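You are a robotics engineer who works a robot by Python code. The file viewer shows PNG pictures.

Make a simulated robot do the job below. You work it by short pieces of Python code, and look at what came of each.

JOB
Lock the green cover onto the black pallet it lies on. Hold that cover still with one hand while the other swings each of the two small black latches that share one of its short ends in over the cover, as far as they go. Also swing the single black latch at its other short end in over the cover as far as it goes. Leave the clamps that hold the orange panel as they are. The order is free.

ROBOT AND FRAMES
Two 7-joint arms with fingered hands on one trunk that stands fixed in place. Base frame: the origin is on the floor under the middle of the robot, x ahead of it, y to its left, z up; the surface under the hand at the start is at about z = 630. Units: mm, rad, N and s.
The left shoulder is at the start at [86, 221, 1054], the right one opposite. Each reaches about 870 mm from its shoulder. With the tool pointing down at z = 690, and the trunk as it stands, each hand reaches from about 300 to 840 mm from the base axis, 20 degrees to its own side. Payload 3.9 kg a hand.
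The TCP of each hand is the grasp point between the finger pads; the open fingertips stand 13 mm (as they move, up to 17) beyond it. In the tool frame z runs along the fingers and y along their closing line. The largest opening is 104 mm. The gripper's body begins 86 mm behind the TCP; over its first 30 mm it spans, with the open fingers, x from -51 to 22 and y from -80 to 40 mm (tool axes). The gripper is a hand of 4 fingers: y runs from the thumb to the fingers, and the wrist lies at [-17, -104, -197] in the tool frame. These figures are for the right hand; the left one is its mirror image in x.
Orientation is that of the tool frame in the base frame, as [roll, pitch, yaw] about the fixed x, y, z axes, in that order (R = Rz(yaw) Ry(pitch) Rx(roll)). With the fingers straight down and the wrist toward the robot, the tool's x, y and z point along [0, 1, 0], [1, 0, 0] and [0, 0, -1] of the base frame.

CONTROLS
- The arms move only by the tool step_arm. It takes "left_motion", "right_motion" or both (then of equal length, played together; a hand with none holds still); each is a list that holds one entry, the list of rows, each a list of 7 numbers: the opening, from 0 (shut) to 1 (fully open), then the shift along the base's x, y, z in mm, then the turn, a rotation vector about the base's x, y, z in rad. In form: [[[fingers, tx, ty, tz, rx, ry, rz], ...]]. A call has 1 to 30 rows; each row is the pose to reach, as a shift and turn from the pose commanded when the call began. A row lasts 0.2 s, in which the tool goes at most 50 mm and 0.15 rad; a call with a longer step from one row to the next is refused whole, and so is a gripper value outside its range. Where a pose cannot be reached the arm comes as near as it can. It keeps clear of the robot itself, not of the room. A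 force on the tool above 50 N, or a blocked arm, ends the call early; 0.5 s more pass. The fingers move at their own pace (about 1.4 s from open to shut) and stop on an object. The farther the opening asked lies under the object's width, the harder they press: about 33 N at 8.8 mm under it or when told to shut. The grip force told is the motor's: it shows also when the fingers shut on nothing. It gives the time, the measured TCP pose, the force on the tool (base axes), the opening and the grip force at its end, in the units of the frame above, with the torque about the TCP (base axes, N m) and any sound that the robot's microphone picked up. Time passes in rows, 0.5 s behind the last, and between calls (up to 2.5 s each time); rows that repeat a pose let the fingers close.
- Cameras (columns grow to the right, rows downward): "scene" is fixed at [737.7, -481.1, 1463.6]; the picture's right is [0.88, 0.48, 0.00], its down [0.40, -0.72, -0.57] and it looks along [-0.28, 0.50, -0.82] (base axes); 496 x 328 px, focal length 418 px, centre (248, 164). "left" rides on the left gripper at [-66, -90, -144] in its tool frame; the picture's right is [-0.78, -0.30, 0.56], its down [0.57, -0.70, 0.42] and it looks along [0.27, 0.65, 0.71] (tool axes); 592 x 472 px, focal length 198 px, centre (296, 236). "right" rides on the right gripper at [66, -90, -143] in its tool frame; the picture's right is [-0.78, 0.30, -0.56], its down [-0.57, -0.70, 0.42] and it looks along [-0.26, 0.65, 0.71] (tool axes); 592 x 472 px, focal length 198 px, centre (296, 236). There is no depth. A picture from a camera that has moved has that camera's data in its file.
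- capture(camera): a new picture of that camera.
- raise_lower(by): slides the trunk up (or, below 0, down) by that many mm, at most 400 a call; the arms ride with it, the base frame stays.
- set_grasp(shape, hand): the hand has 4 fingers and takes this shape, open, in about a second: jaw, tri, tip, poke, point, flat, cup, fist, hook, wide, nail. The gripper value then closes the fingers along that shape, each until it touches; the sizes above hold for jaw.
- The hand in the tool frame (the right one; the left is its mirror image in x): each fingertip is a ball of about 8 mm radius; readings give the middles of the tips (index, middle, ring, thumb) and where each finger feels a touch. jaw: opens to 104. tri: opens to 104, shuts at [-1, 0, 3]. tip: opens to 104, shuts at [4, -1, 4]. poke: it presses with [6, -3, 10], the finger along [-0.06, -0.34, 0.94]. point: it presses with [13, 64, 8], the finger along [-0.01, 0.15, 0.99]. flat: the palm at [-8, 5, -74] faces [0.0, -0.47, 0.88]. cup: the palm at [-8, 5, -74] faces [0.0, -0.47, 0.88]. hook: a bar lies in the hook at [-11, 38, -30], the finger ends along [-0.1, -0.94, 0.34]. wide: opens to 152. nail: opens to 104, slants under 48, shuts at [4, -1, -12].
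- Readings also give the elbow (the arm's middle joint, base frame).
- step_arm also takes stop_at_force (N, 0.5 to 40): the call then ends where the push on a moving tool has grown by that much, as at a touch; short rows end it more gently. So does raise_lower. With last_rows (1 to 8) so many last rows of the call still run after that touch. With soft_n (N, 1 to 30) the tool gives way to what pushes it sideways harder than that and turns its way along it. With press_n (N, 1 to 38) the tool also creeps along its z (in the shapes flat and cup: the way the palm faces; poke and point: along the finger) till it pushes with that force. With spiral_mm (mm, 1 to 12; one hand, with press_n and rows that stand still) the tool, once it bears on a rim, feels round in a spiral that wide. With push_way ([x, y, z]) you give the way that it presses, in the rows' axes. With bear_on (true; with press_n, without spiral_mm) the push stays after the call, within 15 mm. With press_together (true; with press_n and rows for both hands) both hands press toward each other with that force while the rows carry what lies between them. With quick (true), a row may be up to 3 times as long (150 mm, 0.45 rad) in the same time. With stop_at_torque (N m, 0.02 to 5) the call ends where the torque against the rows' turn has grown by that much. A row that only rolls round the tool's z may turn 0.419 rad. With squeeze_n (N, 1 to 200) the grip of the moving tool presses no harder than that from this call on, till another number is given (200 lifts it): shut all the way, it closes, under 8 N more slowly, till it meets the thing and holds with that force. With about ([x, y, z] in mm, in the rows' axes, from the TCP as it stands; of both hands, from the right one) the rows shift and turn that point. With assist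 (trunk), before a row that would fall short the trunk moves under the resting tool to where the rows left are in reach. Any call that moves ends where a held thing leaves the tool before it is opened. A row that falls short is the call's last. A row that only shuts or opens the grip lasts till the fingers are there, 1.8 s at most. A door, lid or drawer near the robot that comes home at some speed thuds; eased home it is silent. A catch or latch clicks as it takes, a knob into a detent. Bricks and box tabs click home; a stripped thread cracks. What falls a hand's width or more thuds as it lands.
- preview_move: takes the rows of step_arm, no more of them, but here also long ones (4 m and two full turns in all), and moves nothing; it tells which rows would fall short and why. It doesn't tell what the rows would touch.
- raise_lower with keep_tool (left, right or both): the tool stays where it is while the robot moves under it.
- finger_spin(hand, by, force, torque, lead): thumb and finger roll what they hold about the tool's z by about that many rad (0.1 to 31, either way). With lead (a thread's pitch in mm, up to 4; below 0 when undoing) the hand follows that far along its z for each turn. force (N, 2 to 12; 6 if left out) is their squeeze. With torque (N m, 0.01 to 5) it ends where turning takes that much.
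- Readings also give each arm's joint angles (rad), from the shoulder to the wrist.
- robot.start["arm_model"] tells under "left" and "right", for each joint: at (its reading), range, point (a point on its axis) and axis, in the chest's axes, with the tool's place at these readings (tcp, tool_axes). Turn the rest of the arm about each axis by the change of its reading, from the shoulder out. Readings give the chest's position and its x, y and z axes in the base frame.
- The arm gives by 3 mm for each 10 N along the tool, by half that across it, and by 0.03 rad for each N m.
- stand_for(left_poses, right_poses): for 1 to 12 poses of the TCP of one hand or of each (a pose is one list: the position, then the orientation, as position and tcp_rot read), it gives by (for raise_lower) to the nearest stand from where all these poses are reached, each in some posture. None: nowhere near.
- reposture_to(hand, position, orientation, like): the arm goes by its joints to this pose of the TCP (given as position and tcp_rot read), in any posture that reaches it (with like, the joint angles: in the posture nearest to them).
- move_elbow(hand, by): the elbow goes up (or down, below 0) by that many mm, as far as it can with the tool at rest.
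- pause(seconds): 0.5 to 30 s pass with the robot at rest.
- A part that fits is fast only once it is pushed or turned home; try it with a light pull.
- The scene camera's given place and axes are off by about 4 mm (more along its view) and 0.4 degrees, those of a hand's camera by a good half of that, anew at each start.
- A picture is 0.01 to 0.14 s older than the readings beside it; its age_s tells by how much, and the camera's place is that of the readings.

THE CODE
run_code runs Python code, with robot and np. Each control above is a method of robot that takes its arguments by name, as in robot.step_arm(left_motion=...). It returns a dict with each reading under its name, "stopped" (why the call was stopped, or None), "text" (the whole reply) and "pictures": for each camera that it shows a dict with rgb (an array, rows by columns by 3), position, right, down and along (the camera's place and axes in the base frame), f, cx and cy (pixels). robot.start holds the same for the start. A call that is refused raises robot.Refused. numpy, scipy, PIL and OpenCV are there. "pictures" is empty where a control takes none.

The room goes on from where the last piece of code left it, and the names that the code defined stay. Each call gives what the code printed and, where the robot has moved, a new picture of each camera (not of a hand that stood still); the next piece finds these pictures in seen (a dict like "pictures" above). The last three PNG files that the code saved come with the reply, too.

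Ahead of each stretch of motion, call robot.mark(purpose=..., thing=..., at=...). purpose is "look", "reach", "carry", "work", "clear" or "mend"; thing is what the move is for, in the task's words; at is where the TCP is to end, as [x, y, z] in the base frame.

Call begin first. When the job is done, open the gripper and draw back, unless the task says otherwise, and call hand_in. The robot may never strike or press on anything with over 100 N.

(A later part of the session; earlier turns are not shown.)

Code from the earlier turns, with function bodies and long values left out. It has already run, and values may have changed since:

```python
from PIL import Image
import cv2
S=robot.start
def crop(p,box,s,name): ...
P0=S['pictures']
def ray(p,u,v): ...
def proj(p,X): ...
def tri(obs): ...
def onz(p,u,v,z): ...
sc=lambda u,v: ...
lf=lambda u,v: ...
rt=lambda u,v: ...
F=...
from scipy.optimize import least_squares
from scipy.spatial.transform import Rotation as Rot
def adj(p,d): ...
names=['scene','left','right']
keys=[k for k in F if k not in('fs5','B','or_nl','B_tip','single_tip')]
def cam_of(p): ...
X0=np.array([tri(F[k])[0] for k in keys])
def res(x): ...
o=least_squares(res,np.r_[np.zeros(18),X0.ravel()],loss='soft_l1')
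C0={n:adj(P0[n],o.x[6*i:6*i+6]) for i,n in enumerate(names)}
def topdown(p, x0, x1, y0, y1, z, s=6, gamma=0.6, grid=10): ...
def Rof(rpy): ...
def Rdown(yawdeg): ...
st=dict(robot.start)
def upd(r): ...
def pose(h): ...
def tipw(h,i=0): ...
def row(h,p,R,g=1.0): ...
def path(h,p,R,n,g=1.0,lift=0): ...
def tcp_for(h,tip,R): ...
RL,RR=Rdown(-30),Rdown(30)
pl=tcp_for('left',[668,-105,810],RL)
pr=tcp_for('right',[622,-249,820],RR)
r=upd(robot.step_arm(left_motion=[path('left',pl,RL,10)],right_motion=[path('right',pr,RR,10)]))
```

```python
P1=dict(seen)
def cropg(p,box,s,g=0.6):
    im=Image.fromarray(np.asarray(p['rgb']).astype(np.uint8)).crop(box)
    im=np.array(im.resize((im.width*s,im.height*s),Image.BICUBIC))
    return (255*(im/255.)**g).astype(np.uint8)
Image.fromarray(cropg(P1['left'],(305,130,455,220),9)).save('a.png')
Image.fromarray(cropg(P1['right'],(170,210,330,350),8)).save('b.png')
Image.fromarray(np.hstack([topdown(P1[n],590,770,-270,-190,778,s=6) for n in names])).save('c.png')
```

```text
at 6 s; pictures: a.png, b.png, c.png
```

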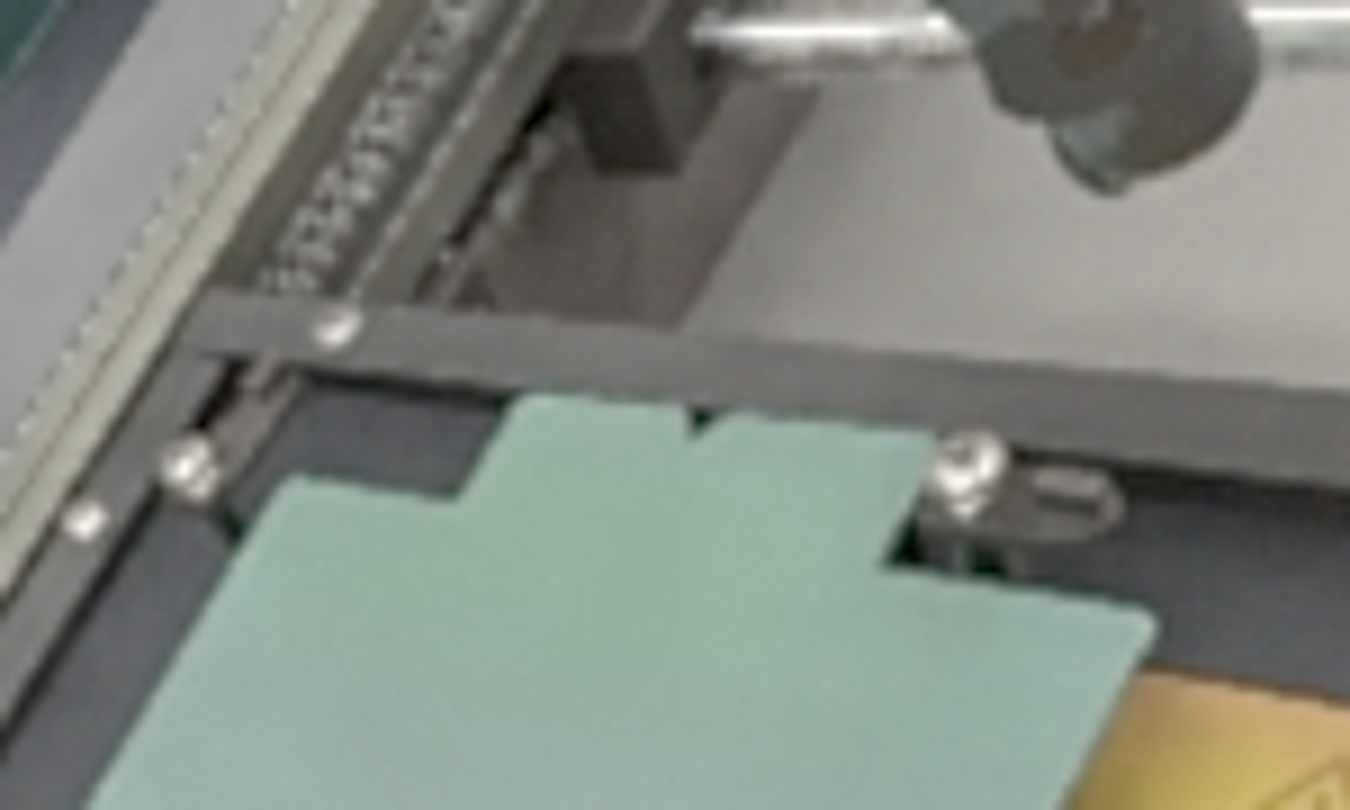

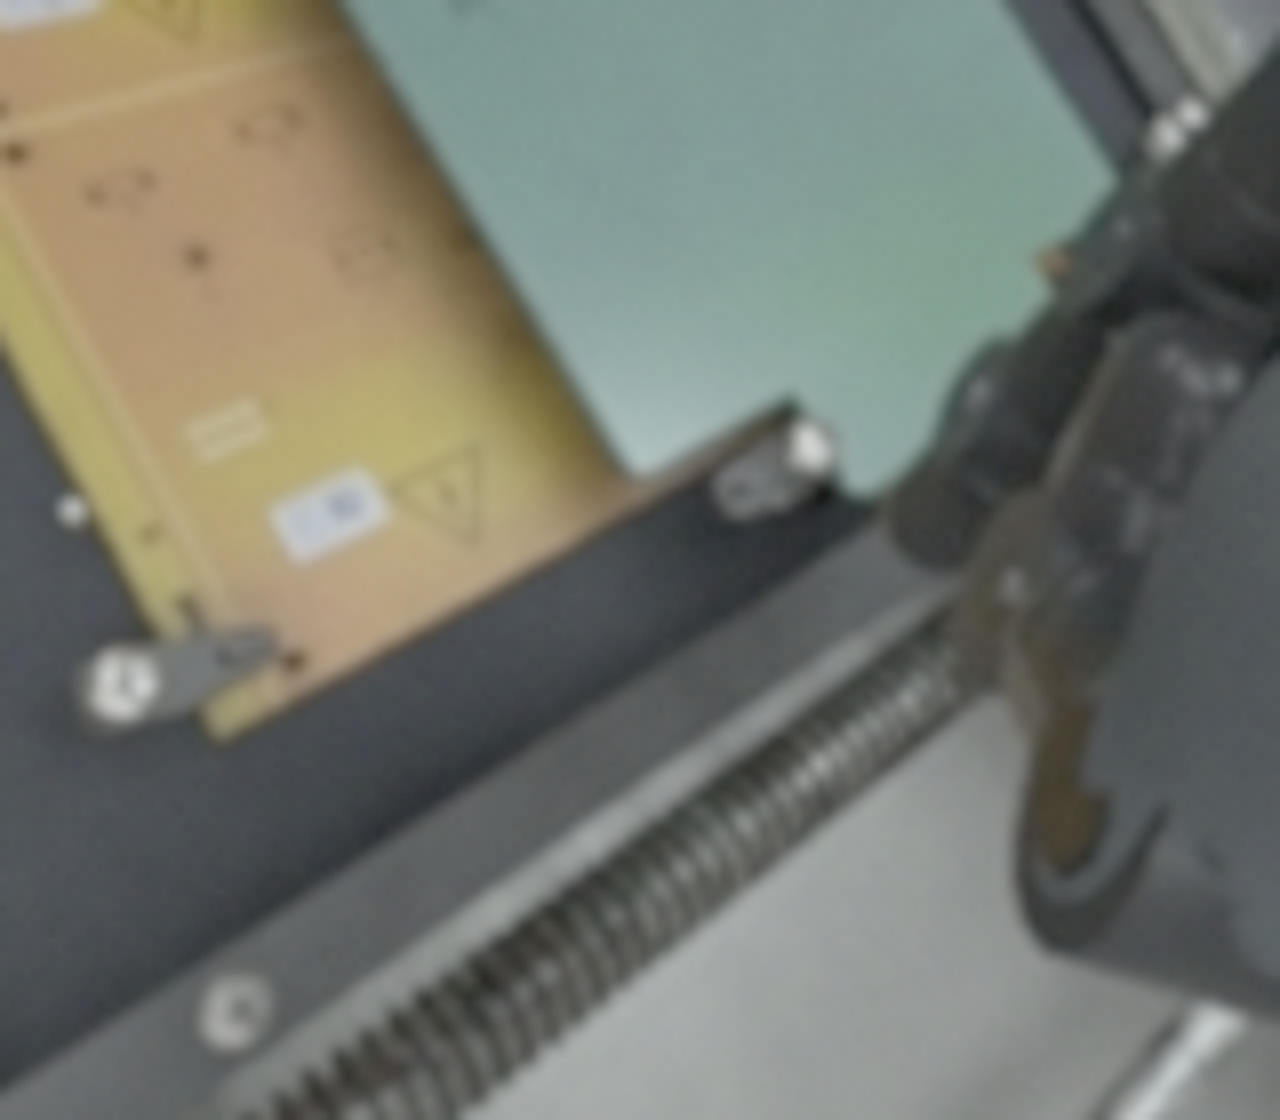

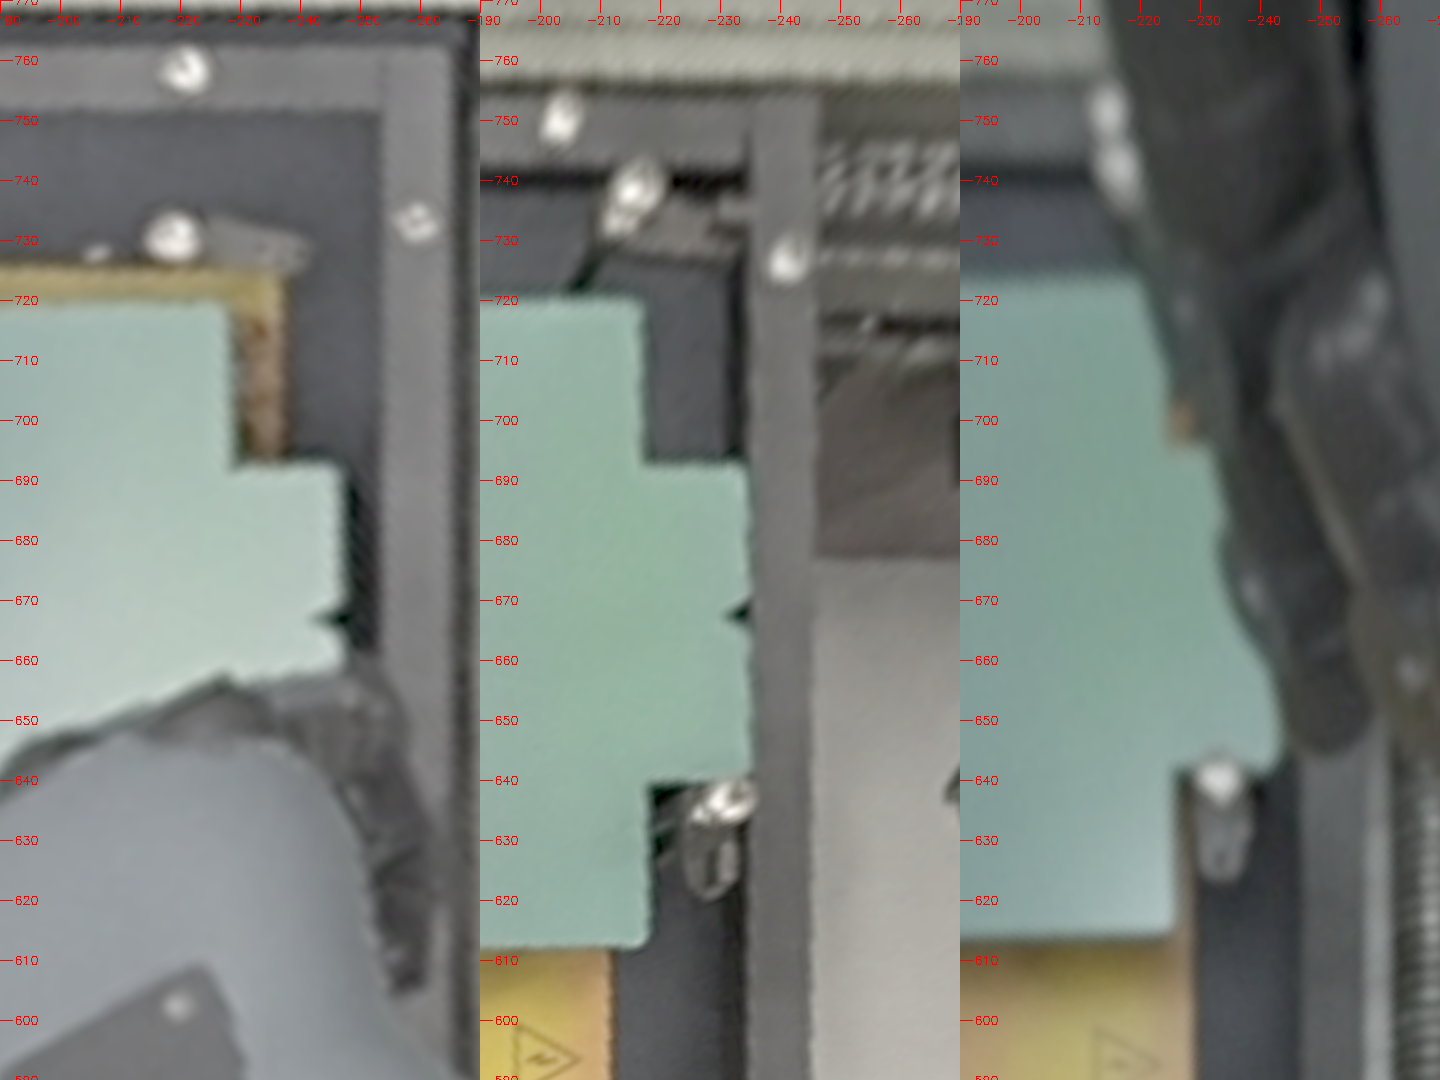

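```python
def adjc(p,d):
    B=np.array([p['right'],p['down'],p['along']]).T
    q=dict(p);q['position']=np.array(p['position'])+B@d[:3]
    B2=B@Rot.from_rotvec(d[3:6]).as_matrix()
    q['right'],q['down'],q['along']=B2.T
    return q
views={('scene',0):P0['scene'],('left',0):P0['left'],('right',0):P0['right'],('left',1):P1['left'],('right',1):P1['right']}
OBS={}
for k in F:
    if k in('or_nl','B_tip','single_tip'):continue
    for p,u,v in F[k]:
        n=names[cam_of(p)]
        if (k,n) in(('B','right'),('fs5','right')):continue
        OBS.setdefault(k,{})[(n,0)]=(u,v)
OBS['B'][('right',0)]=rt(961,370)[1:];OBS['fs5'][('right',0)]=rt(968,352)[1:]
l1=lambda u,v:(305+u/9,130+v/9); r1=lambda u,v:(170+u/8,210+v/8)
for k,uv in dict(A=(967,470),B=(188,467),fs5=(85,520),fs6=(337,327),cov_nr=(1163,610),cov_fr=(287,477),tab_fr=(520,394),tab_nr=(937,432)).items(): OBS[k][('left',1)]=l1(*uv)
for k,uv in dict(A=(811,447),cl3=(122,685),cov_nr=(636,481),fs5=(1192,113),B=(1167,135)).items(): OBS[k][('right',1)]=r1(*uv)
OBS['fs7']={('right',1):r1(234,1012),('scene',0):sc(117,622)[1:],('right',0):rt(812,693)[1:]}
Image.fromarray(cropg(P1['left'],(230,160,592,472),4,0.8)).save('a.png')
Image.fromarray(cropg(P1['right'],(0,40,300,340),4,0.8)).save('b.png')
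```

```text
at 6 s; pictures: a.png, b.png
```

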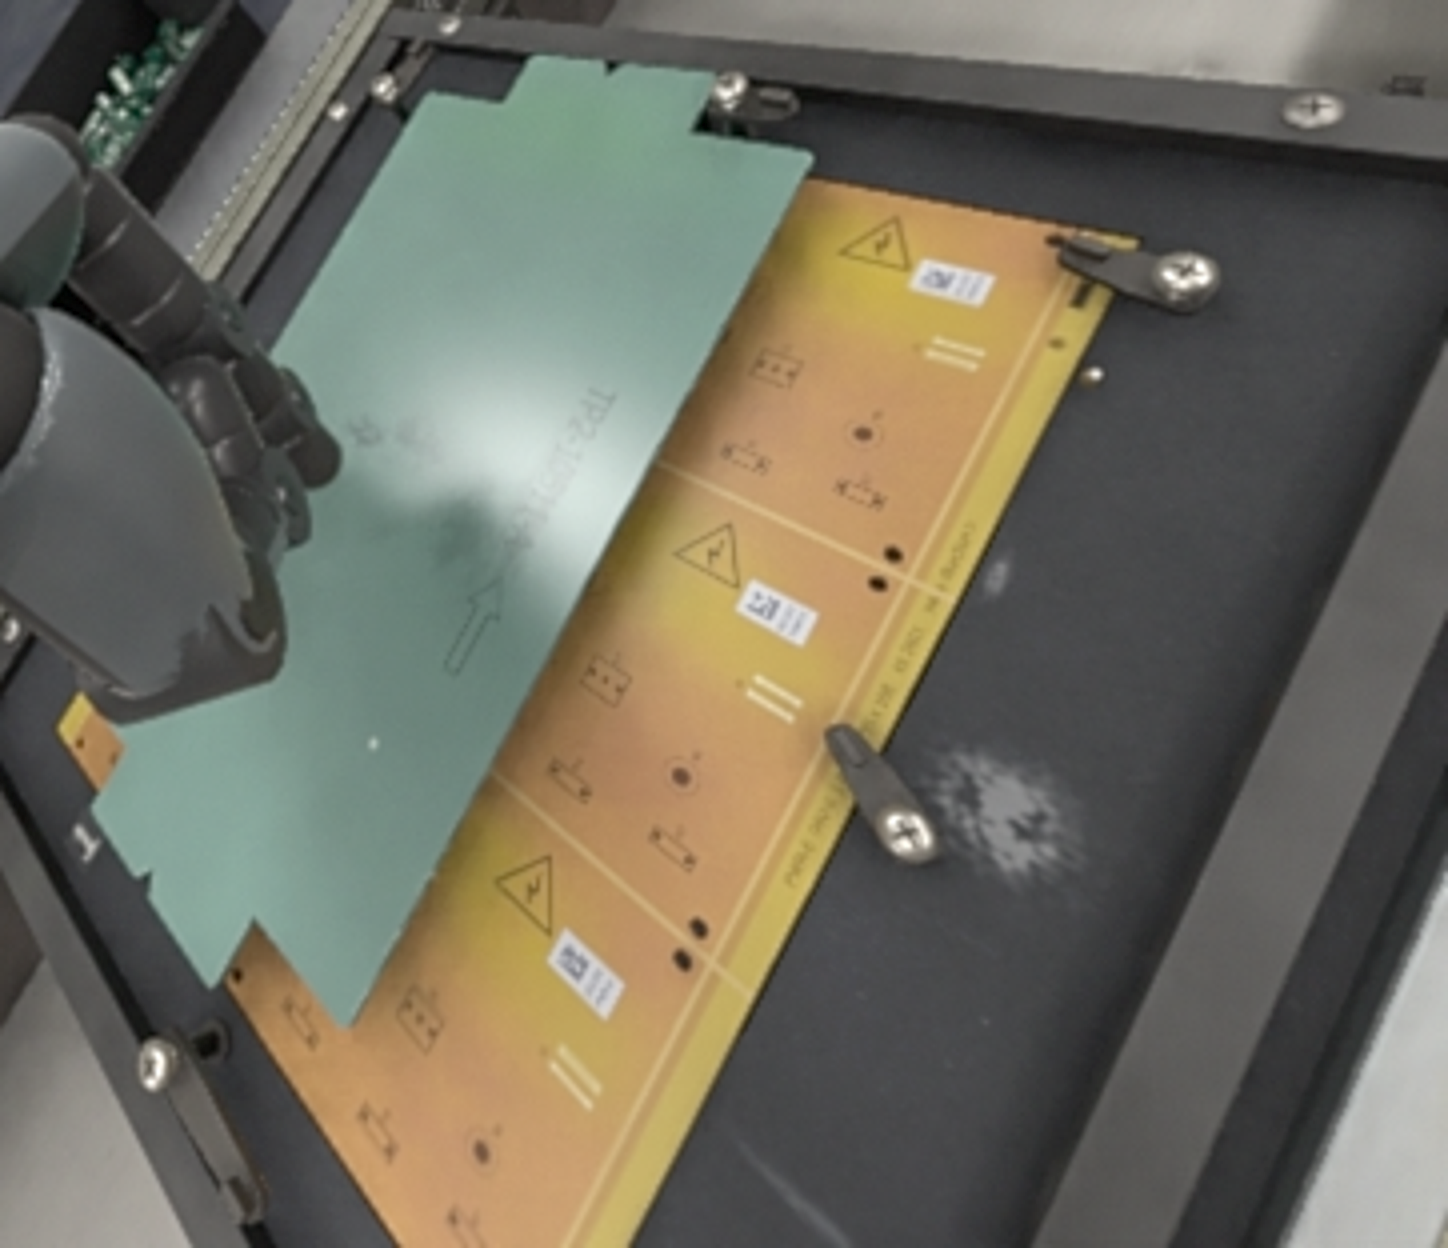

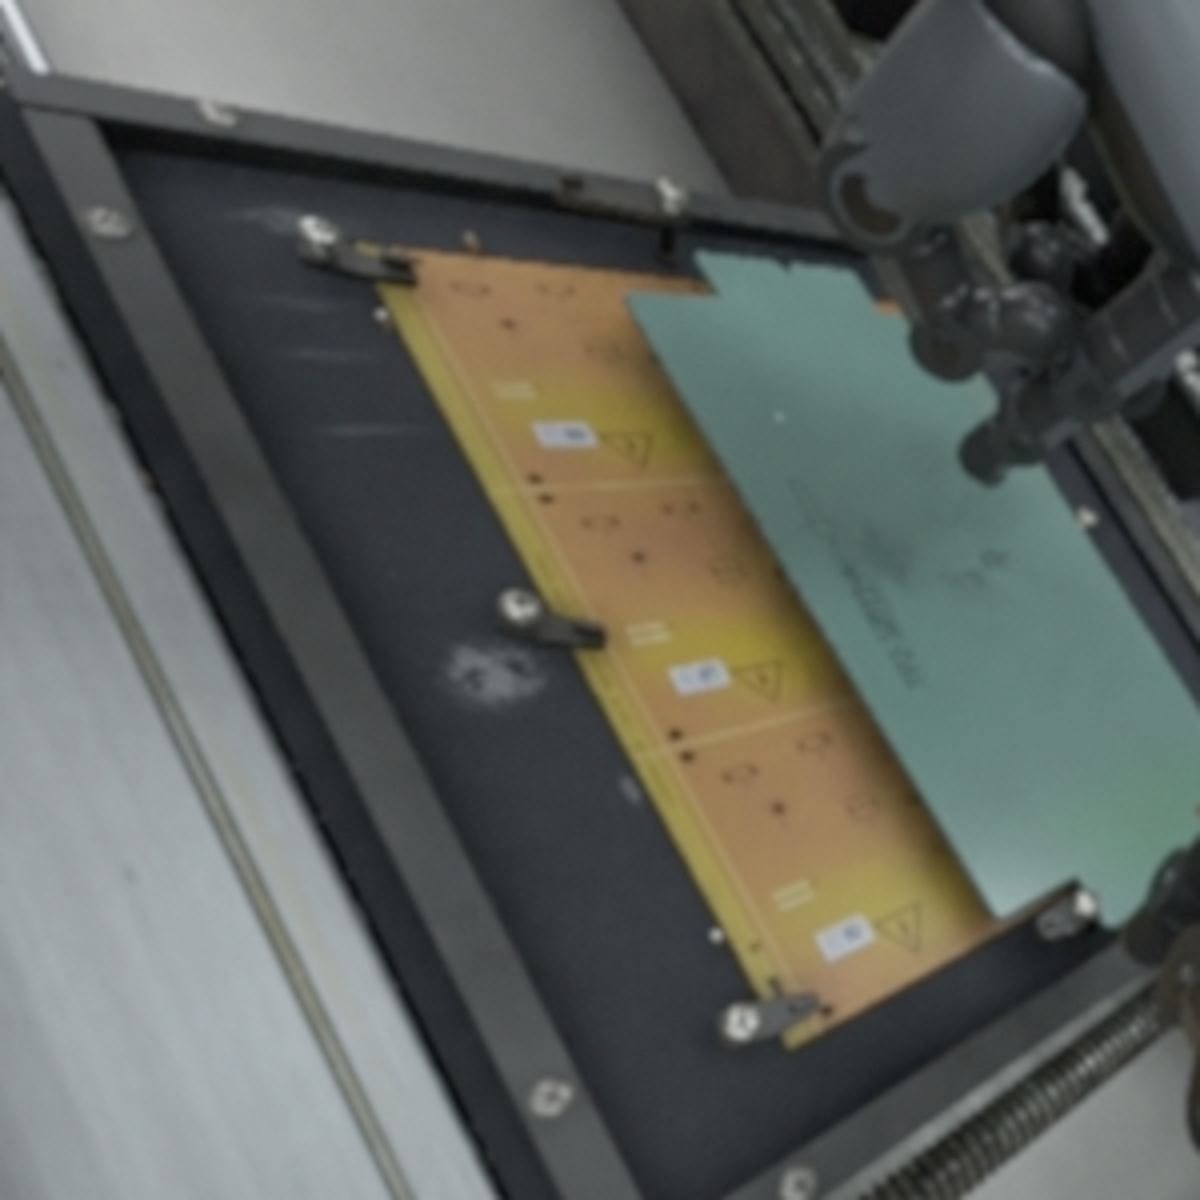

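```python
l1b=lambda u,v:(230+u/4,160+v/4); r1b=lambda u,v:(u/4,40+v/4)
for k,uv in dict(fs7=(1313,108),cl3=(1185,273),cl2=(908,833),single=(155,1065),cov_nl=(348,1028),tab_nl=(213,991),tab_fl=(91,806),or_fl=(57,731)).items(): OBS[k][('left',1)]=l1b(*uv)
for k,uv in dict(fs1=(217,111),fs2=(108,221),cl1=(317,229),cl2=(519,605),single=(670,194),cov_nl=(626,296),tab_nl=(694,252)).items(): OBS[k][('right',1)]=r1b(*uv)
OBS['dot']={('left',1):l1b(374,743),('right',1):r1b(779,416),('left',0):lf(455,629)[1:],('right',0):rt(535,293)[1:],('scene',0):sc(566,306)[1:]}
OBS['h1']={('left',1):l1b(893,554),('right',1):r1b(686,757),('left',0):lf(1010,593)[1:]}
OBS['h2']={('left',1):l1b(682,960),('right',1):r1b(534,479),('left',0):lf(654,782)[1:]}
OBS['h3']={('left',1):l1b(863,433),('right',1):r1b(779,808),('scene',0):sc(315,495)[1:]}
OBS['notch_nr']={('left',1):l1(880,567),('right',1):r1(793,397)}
def bundle():
    global CAM,XW,DV
    keys=list(OBS);vk=list(views)
    X0=np.array([tri([(views[v],*uv) for v,uv in OBS[k].items()])[0] for k in keys])
    nv=len(vk)
    def cams(x): return {v:adjc(views[v],x[6*names.index(v[0]):6*names.index(v[0])+6]+x[18+6*j:24+6*j]) for j,v in enumerate(vk)}
    def res(x):
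        C=cams(x);X=x[18+6*nv:].reshape(-1,3);r=[]
        for k,Xk in zip(keys,X):
            for v,uv in OBS[k].items(): r+=list((proj(C[v],Xk)-uv)/0.35)
        for i in range(3):
            s=(4,0.007) if i==0 else (2.2,0.004)
            r+=list(x[6*i:6*i+3]/s[0])+list(x[6*i+3:6*i+6]/s[1])
        for j in range(nv): r+=list(x[18+6*j:21+6*j]/0.3)+list(x[21+6*j:24+6*j]/0.001)
        return np.array(r)
    o=least_squares(res,np.r_[np.zeros(18+6*nv),X0.ravel()],loss='soft_l1',x_scale='jac')
    CAM=cams(o.x);XW=dict(zip(keys,o.x[18+6*nv:].reshape(-1,3)));DV={n:o.x[6*i:6*i+6] for i,n in enumerate(names)}
    print(np.round(o.x[:18].reshape(3,6),4),np.std(o.fun))
    for k in keys: print(k,np.round(XW[k],1),round(max(np.abs(proj(CAM[v],XW[k])-uv).max() for v,uv in OBS[k].items()),1))
bundle()
Image.fromarray(np.hstack([topdown(CAM[v],605,655,-250,-210,776,s=12,grid=5) for v in [('scene',0),('left',1),('right',1)]])).save('a.png')
Image.fromarray(np.hstack([topdown(CAM[v],710,755,-245,-205,776,s=12,grid=5) for v in [('scene',0),('left',1),('left',0)]])).save('b.png')
Image.fromarray(np.hstack([topdown(CAM[v],600,655,-5,35,776,s=12,grid=5) for v in [('left',0),('left',1),('right',1)]])).save('c.png')
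```

```text
[[ 3.3069e+00  3.5300e-01  2.8942e+00  4.8000e-03  6.8000e-03  1.3000e-03]
 [-1.2546e+00 -1.9688e+00  1.0027e+00  8.0000e-04  7.0000e-04 -5.0000e-04]
 [-1.6571e+00 -4.2679e+00  5.7000e-02 -5.2000e-03 -1.1000e-03  1.5000e-03]] 0.6807372272370722
single [640.   19.2 783.5] 0.7
A [ 636.4 -229.7  783.6] 0.2
B [ 734.9 -214.1  783.8] 0.3
cl1 [556.2   3.7 769.8] 0.8
cl2 [ 555.8 -105.7  769.8] 0.2
cl3 [ 555.5 -213.9  769.6] 0.5
cl4 [ 736.6 -100.5  769.6] 0.3
cov_nl [614.  -13.8 774.2] 0.6
cov_fl [720.8 -12.7 776. ] 0.7
cov_nr [ 615.7 -221.8  776. ] 0.7
cov_fr [ 724.3 -220.3  775.8] 1.0
tab_nl [640.9   5.3 775.2] 0.3
tab_fl [693.1   4.7 776.9] 0.6
tab_nr [ 644.1 -238.6  776.7] 0.5
tab_fr [ 697.5 -238.1  775.3] 0.5
fs1 [549.4  37.6 770.5] 0.1
fs2 [ 5.232e+02 -6.000e-01  7.696e+02] 0.2
fs3 [738.1  36.5 770.1] 0.1
fs4 [ 7.638e+02 -7.000e-01  7.692e+02] 0.1
fs5 [ 763.  -210.3  768.9] 0.2
fs6 [ 737.6 -249.5  770. ] 0.4
or_fl [730.4   9.6 762.2] 1.1
fs7 [ 550.3 -249.2  770.4] 0.3
dot [636.4 -58.5 776.3] 0.2
h1 [ 573.6 -148.5  761.5] 0.2
h2 [574.  -64.3 761.5] 0.2
h3 [ 586.5 -168.7  761.8] 0.2
notch_nr [ 643.4 -221.9  775.3] 0.2
at 6 s; pictures: a.png, b.png, c.png
```

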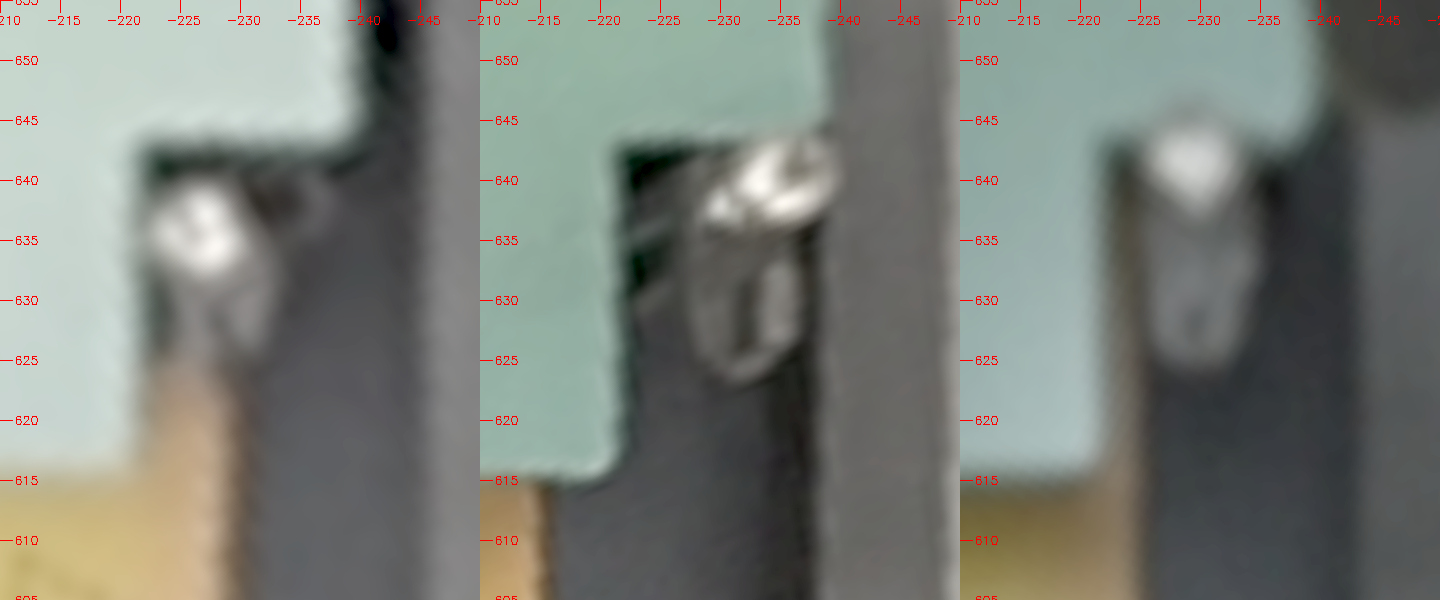

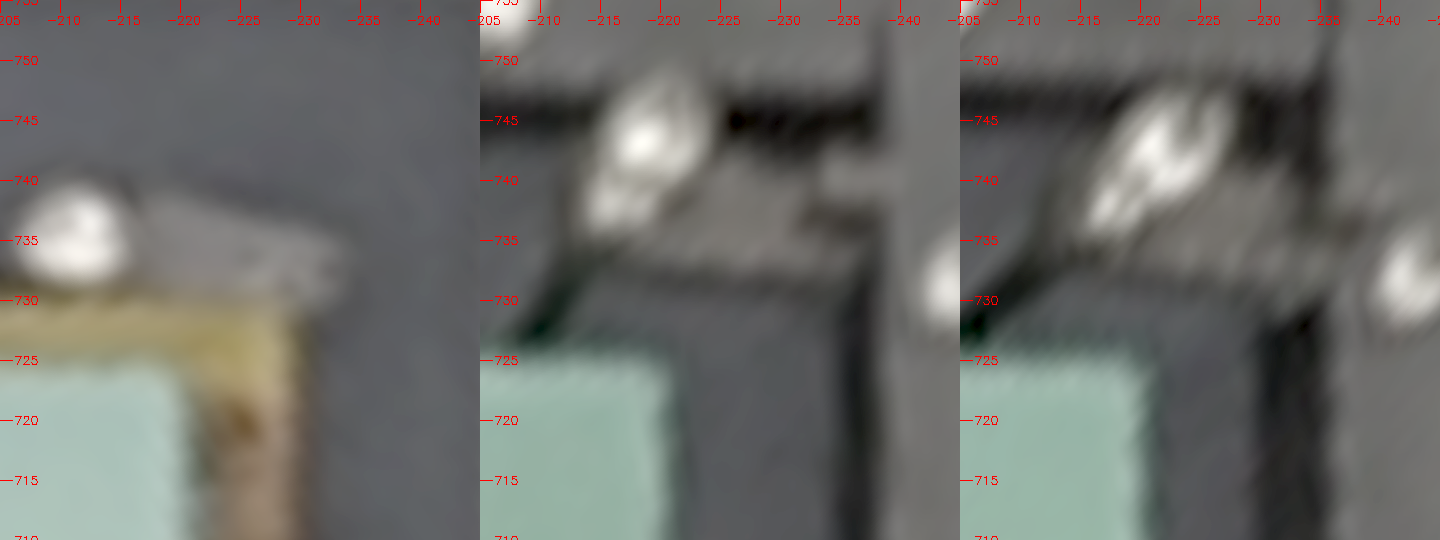

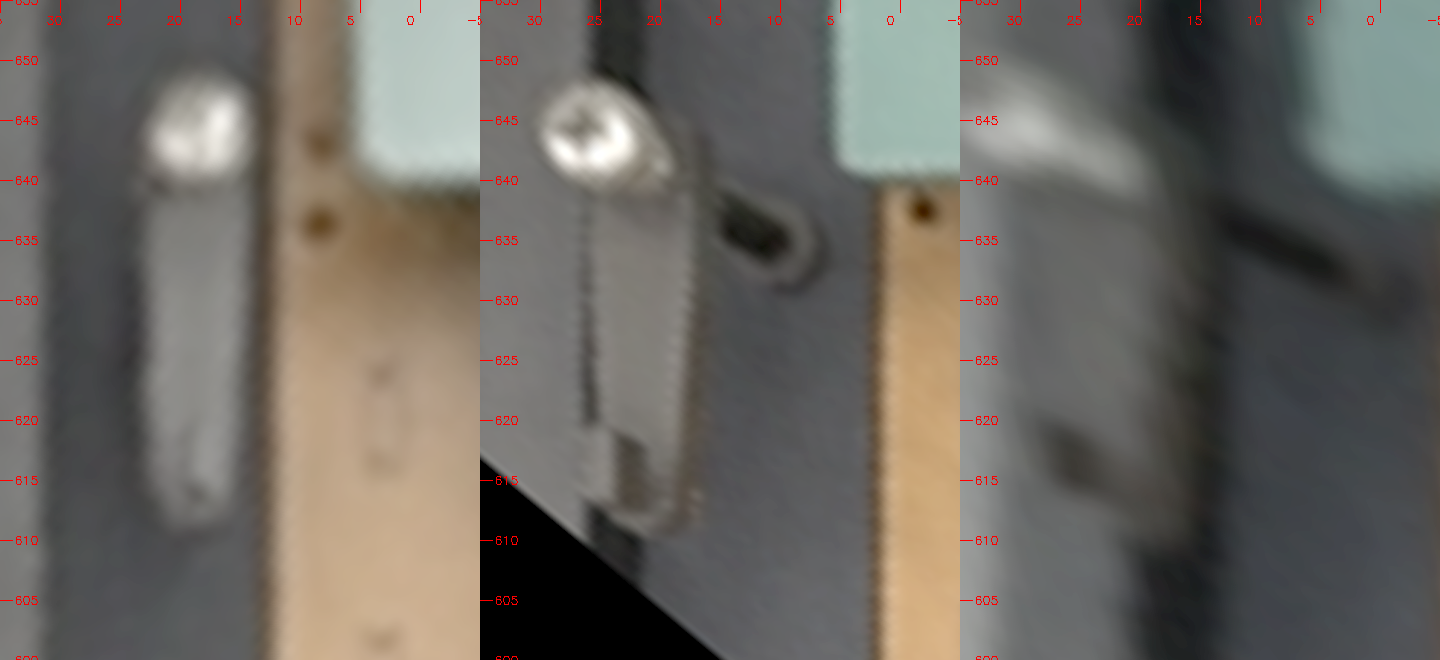

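```python
def ov(p,center,half,s,balls=(),pts=(),g=0.6):
    c=proj(p,center);box=(int(c[0]-half),int(c[1]-half),int(c[0]-half)+2*half,int(c[1]-half)+2*half)
    im=cropg(p,box,s,g).copy()
    for X in balls:
        o=np.array(p['position']);d=np.array(X)-o;L=np.linalg.norm(d);d/=L
        a=np.cross(d,[0,0,1.]);a/=np.linalg.norm(a);b=np.cross(d,a)
        for t in np.linspace(0,2*np.pi,24,endpoint=False):
            u=(proj(p,X+8*(a*np.cos(t)+b*np.sin(t)))-box[:2])*s;cv2.circle(im,(int(u[0]),int(u[1])),1,(255,0,0),-1)
    for X in pts:
        u=(proj(p,X)-box[:2])*s;cv2.circle(im,(int(u[0]),int(u[1])),2,(0,255,255),-1)
    return im
tl,tr=tipw('left'),tipw('right')
Image.fromarray(np.vstack([np.hstack([ov(CAM[(n,1)],t,30,9,[t]) for n in('left','right')]) for t in(tl,tr)])).save('a.png')
```

```text
at 6 s; pictures: a.png
```

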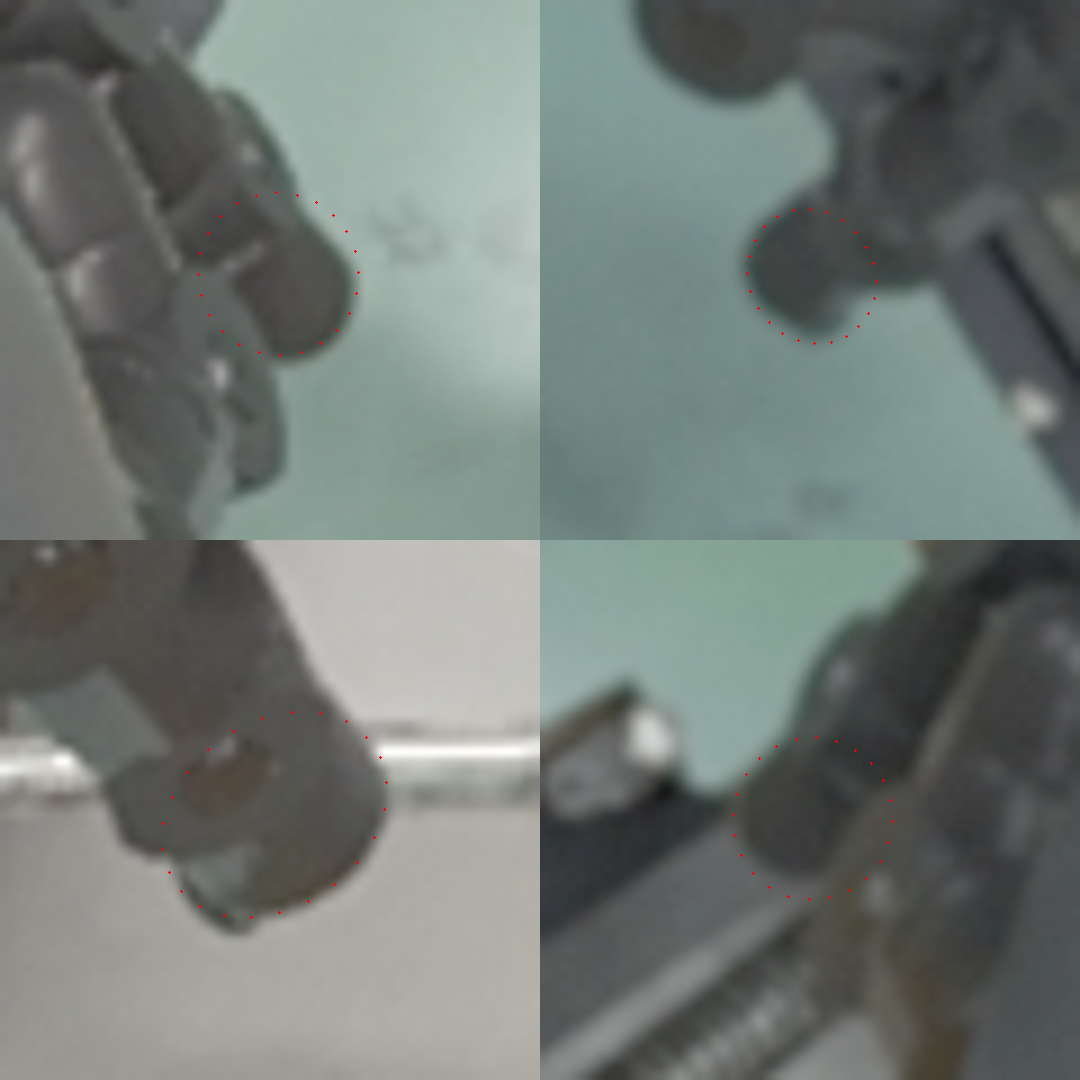

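```python
def short(r):
    print('stopped:',r['stopped'])
    for l in r['text'].split('\n'):
        if not any(w in l for w in('joint','elbow','chest','trunk','shape','grip_')):print(l)
    print('tipL',np.round(tipw('left'),1),'tipR',np.round(tipw('right'),1))
pl=tcp_for('left',[668,-110,789],RL);pr=tcp_for('right',[626,-246,791],RR)
robot.mark(purpose='reach',thing='green cover (left hand) and near small black latch (right hand)',at=[float(x) for x in pl])
r=upd(robot.step_arm(left_motion=[path('left',pl,RL,4)],right_motion=[path('right',pr,RR,4)]));short(r)
robot.mark(purpose='work',thing='hold the green cover still',at=[float(pl[0]),float(pl[1]),float(pl[2]-5)])
r=upd(robot.step_arm(left_motion=[[[1,0,0,0,0,0,0]]*6],press_n=8,push_way=[0,0,-1],bear_on=True));short(r)
```

```text
stopped: None
time_s: 7.0
left_position: [669.9, -104.0, 791.9]
left_tcp_rot: [3.14, 0.01, 1.051]
left_wrist_force: [0.6, 0.0, -0.4]
left_ft_torque: [-0.05, 0.0, -0.01]
left_fingertips: [[-7.2, 0.9, 2.9], [11.2, -2.7, -44.9], [30.3, -6.8, -53.8], [-6.7, -2.5, -40.2]]
right_position: [629.1, -251.2, 792.7]
right_tcp_rot: [3.14, -0.002, 2.095]
right_wrist_force: [0.4, 0.8, 0.4]
right_ft_torque: [0.01, 0.02, 0.0]
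right_fingertips: [[6.8, -0.2, 2.8], [-11.2, -3.4, -44.9], [-30.1, -7.6, -54.4], [6.5, -4.0, -39.9]]
tipL [ 667.1 -110.7  789.1] tipR [ 625.5 -245.4  789.9]
stopped: None
time_s: 8.6
left_position: [671.1, -105.0, 786.2]
left_tcp_rot: [3.131, 0.007, 1.049]
left_wrist_force: [1.3, -0.3, 8.9]
left_mean force: [0.83, -0.18, 4.13]
left_still pressing with: 8
left_ft_torque: [-0.12, 0.0, 0.03]
left_fingertips: [[-6.7, 0.4, 2.7], [11.2, -2.7, -44.9], [30.3, -6.8, -53.8], [-6.7, -2.5, -40.2]]
left_touch: [[-11.6, 2.5, 11.3], -, -, -]
right_position: [627.4, -251.6, 792.9]
right_tcp_rot: [3.138, 0.0, 2.095]
right_wrist_force: [-0.2, 1.4, -0.7]
right_mean force: [0.31, -0.18, 0.25]
right_ft_torque: [-0.02, 0.0, -0.02]
right_fingertips: [[6.8, -0.2, 2.8], [-11.2, -3.4, -44.9], [-30.1, -7.6, -54.4], [6.5, -4.0, -39.9]]
tipL [ 668.1 -111.   783.6] tipR [ 623.8 -245.8  790.1]
at 9 s; pictures: scene, right, left
```

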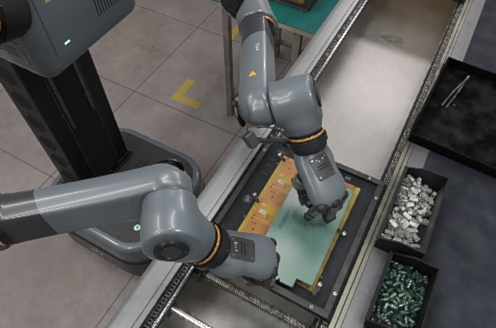

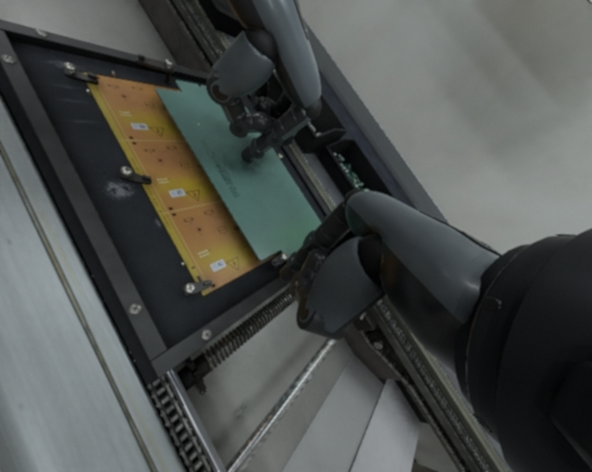

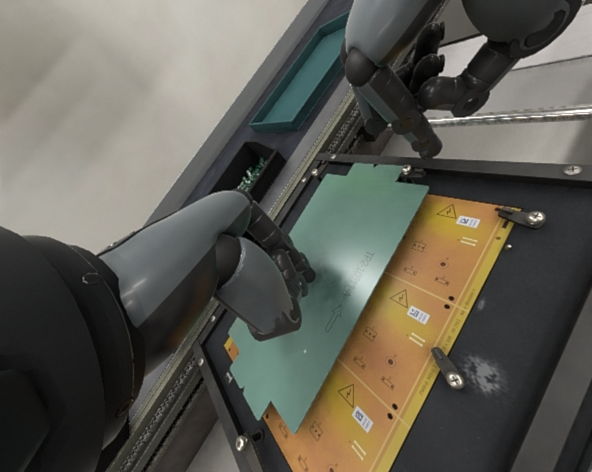

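```python
def cam(n): return adjc(seen[n],DV[n])
P2=dict(seen)
def look(X,half=28,s=12,pts=(),h='right',name='a.png',cams=('left','right')):
    Image.fromarray(np.hstack([ov(cam(n),X,half,s,[tipw(h)],pts) for n in cams])).save(name)
look([630,-235,782],pts=[XW['A'],XW['cov_nr'],XW['notch_nr'],XW['tab_nr']])
Image.fromarray(np.hstack([topdown(cam(n),605,655,-255,-210,779,s=12,grid=5) for n in ['left','right']])).save('b.png')
```

```text
at 9 s; pictures: a.png, b.png
```

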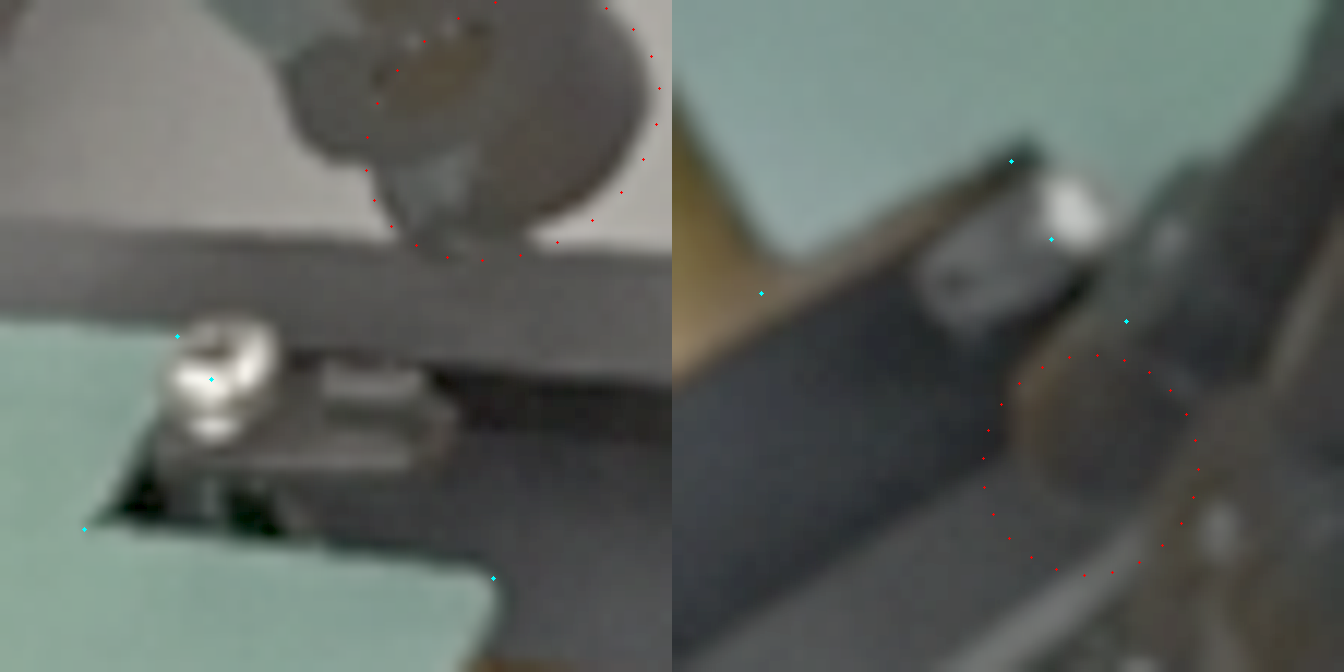

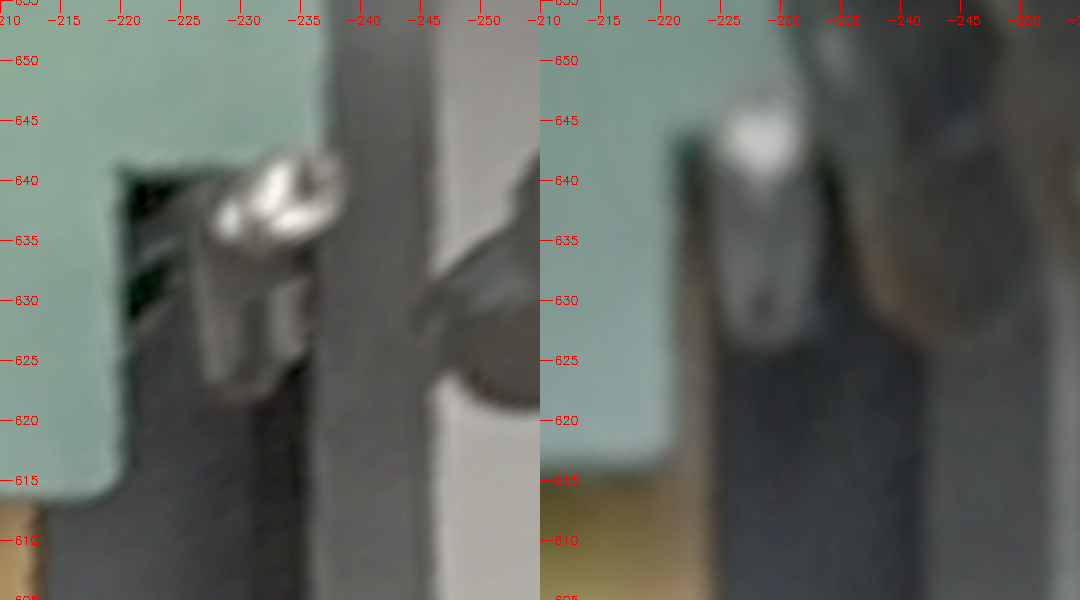

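```python
def Bof(p): return np.array([p['right'],p['down'],p['along']]).T
MOUNT={}
for h in('left','right'):
    p=np.array(S[h+'_position']);R=Rof(S[h+'_tcp_rot']).as_matrix();c=P0[h]
    MOUNT[h]=(R.T@(np.array(c['position'])-p),R.T@Bof(c));print(h,np.round(MOUNT[h][0],2))
def tcp_from_cam(h,c):
    t,M=MOUNT[h];R=Bof(c)@M.T;return np.array(c['position'])-R@t,Rot.from_matrix(R)
for h in('left','right'):
    for P in(P1,P2):
        p,R=tcp_from_cam(h,P[h]);print(h,np.round(p,1),np.round(R.as_euler('xyz'),3),np.round(p+R.apply(st[h+'_fingertips'][0]),1),P[h].get('age_s'))
print(r['pictures'].keys(), st['chest position'])
```

```text
left [ -67.88  -89.03 -143.85]
right [  66.39  -90.54 -142.61]
left [670.1 -96.1 812.3] [ 3.139e+00 -1.000e-03  1.048e+00] [ 667.1 -102.1  809.6] 0.034
left [ 670.5 -102.1  785.6] [3.131 0.009 1.048] [ 667.5 -108.1  783. ] 0.029
right [ 626.7 -252.7  822.4] [ 3.141 -0.     2.096] [ 623.1 -247.   819.6] 0.019
right [ 630.6 -252.   794. ] [3.140e+00 1.000e-03 2.096e+00] [ 627.  -246.2  791.2] 0.048
dict_keys([]) [-1.4, 1.0, 1048.3]
at 9 s; pictures: none, as the robot has not moved
```

```python
from scipy import ndimage as ndi
BR={'single':3.8,'A':3.8,'B':3.8,'cl1':3.8,'cl2':3.8,'cl3':3.8,'cl4':3.8,'fs1':3.5,'fs2':3.5,'fs5':3.5,'fs6':3.5,'fs7':3.5,'dot':1.0,'h1':-1.5,'h2':-1.5,'h3':-1.3}
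def detect(p,keys=None,win=4.5):
    g=np.asarray(p['rgb']).astype(float).mean(2);out={}
    for k,rad in BR.items():
        if keys and k not in keys: continue
        z=(XW[k]-p['position'])@p['along']
        if z<20: continue
        u=proj(p,XW[k]);rp=max(abs(rad)*p['f']/z,1.0)
        if not(8<u[0]<g.shape[1]-8 and 8<u[1]<g.shape[0]-8):continue
        s=rp/1.5;D=np.sign(rad)*(ndi.gaussian_filter(g,s)-ndi.gaussian_filter(g,s*2.2))
        yy,xx=np.mgrid[:g.shape[0],:g.shape[1]]
        m=(xx+.5-u[0])**2+(yy+.5-u[1])**2<win**2
        i=np.argmax(np.where(m,D,-1e9));y,x=divmod(i,g.shape[1])
        if D[y,x]<(9 if rad>2 else 3) or D[y,x]<D[y-1:y+2,x-1:x+2].max():continue
        dx=.5*(D[y,x-1]-D[y,x+1])/(D[y,x-1]-2*D[y,x]+D[y,x+1]);dy=.5*(D[y-1,x]-D[y+1,x])/(D[y-1,x]-2*D[y,x]+D[y+1,x])
        out[k]=(x+.5+dx,y+.5+dy)
    return out
for n in('left','right'):
    views[(n,2)]=P2[n];d=detect(cam(n))
    print(n,{k:np.round(np.array(v)-proj(cam(n),XW[k]),1).tolist() for k,v in d.items()})
    for k,v in d.items():OBS[k][(n,2)]=v
def bundle(ps=1.2,rs=0.002):
    global CAM,XW,DV
    keys=list(OBS);vk=list(views)
    X0=np.array([XW[k] if k in XW else tri([(views[v],*uv) for v,uv in OBS[k].items()])[0] for k in keys])
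    nv=len(vk)
    def cams(x): return {v:adjc(views[v],x[6*names.index(v[0]):6*names.index(v[0])+6]+x[18+6*j:24+6*j]) for j,v in enumerate(vk)}
    def res(x):
        C=cams(x);X=x[18+6*nv:].reshape(-1,3);r=[]
        for k,Xk in zip(keys,X):
            for v,uv in OBS[k].items(): r+=list((proj(C[v],Xk)-uv)/0.35)
        for i in range(3):
            s=(4,0.007) if i==0 else (2.2,0.004)
            r+=list(x[6*i:6*i+3]/s[0])+list(x[6*i+3:6*i+6]/s[1])
        for j in range(nv): r+=list(x[18+6*j:21+6*j]/ps)+list(x[21+6*j:24+6*j]/rs)
        r.append((X[keys.index('dot')][2]-775.3)/0.7)
        return np.array(r)
    o=least_squares(res,np.r_[np.zeros(18+6*nv),X0.ravel()],loss='soft_l1',x_scale='jac',max_nfev=40)
    CAM=cams(o.x);XW=dict(zip(keys,o.x[18+6*nv:].reshape(-1,3)));DV={n:o.x[6*i:6*i+6] for i,n in enumerate(names)}
    np.set_printoptions(suppress=True)
    print(np.round(o.x[:18+6*nv].reshape(-1,6),4),np.std(o.fun))
    for k in keys: print(k,np.round(XW[k],1),round(max(np.abs(proj(CAM[v],XW[k])-uv).max() for v,uv in OBS[k].items()),1),end=' | ')
bundle()
tr=tipw('right')
Image.fromarray(np.hstack([ov(CAM[(n,2)],[630,-235,782],28,12,[tr],[XW['A'],XW['cov_nr'],XW['notch_nr']]) for n in('left','right')])).save('a.png')
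```

```text
left {'single': [1.8, -0.7], 'A': [0.4, 0.0], 'B': [1.0, -0.5], 'cl2': [2.0, -0.8], 'cl3': [3.0, -0.4], 'fs5': [1.0, -0.1], 'fs6': [0.9, -0.1], 'fs7': [3.5, 1.0], 'dot': [1.2, -0.3], 'h1': [1.3, -0.4], 'h2': [1.9, -0.1], 'h3': [1.4, -0.2]}
right {'single': [1.5, -0.3], 'A': [2.4, -2.6], 'cl1': [3.2, 0.3], 'cl2': [3.3, -0.7], 'cl4': [1.0, -0.2], 'fs1': [3.3, -2.3], 'dot': [1.9, -0.3], 'h1': [3.2, -1.6], 'h2': [2.9, -0.8], 'h3': [2.6, -1.8]}
[[ 3.3176 -0.1319  1.1843  0.0035  0.005   0.0003]
 [-0.4316 -1.421   0.5317  0.0001 -0.0012 -0.002 ]
 [-2.6976 -2.     -0.7956 -0.0027  0.0012  0.0013]
 [ 0.2342 -0.0119  0.1026  0.0003  0.0003  0.    ]
 [ 0.1119  0.7902 -0.5017  0.0002  0.0001 -0.0008]
 [ 0.244  -0.4027  0.0019 -0.0003 -0.0005 -0.0007]
 [ 0.289  -0.7715  0.3752  0.0004  0.0007  0.0007]
 [ 0.2352 -0.7421  0.3936  0.0004  0.0004  0.0001]
 [-0.5749 -0.3845  0.2647 -0.0007 -0.0012 -0.0004]
 [-1.6833  0.6516 -0.6906 -0.0007  0.0004  0.0009]] 0.7398986181396398
single [639.1  19.2 782.5] 0.7 | A [ 636.3 -230.1  782.8] 0.7 | B [ 734.9 -214.6  783.2] 0.3 | cl1 [555.2   3.4 768.2] 0.7 | cl2 [ 555.  -106.4  768.5] 0.5 | cl3 [ 554.7 -214.7  768.9] 0.5 | cl4 [ 736.5 -100.8  768.4] 0.3 | cov_nl [613.2 -14.  773.3] 0.6 | cov_fl [720.4 -12.6 775.1] 0.7 | cov_nr [ 615.2 -222.4  775.1] 0.7 | cov_fr [ 724.2 -220.8  775. ] 1.0 | tab_nl [640.2   5.3 774.4] 0.3 | tab_fl [692.5   4.8 776. ] 0.6 | tab_nr [ 643.7 -239.3  775.9] 0.5 | tab_fr [ 697.4 -238.7  774.4] 0.5 | fs1 [548.5  37.2 770. ] 1.5 | fs2 [522.2  -0.9 768.6] 0.2 | fs3 [737.6  36.7 769.2] 0.1 | fs4 [763.5  -0.6 768.3] 0.1 | fs5 [ 763.1 -210.7  768.1] 0.2 | fs6 [ 737.6 -250.   769.2] 0.4 | or_fl [730.    9.7 761.3] 1.1 | fs7 [ 549.5 -250.   769.3] 0.8 | dot [635.9 -58.7 775.3] 0.3 | h1 [ 573.1 -149.   760.6] 0.3 | h2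 [573.2 -64.7 760.5] 0.2 | h3 [ 585.9 -169.2  761. ] 0.2 | notch_nr [ 643.  -222.5  774.5] 0.2 |
at 9 s; pictures: a.png
```

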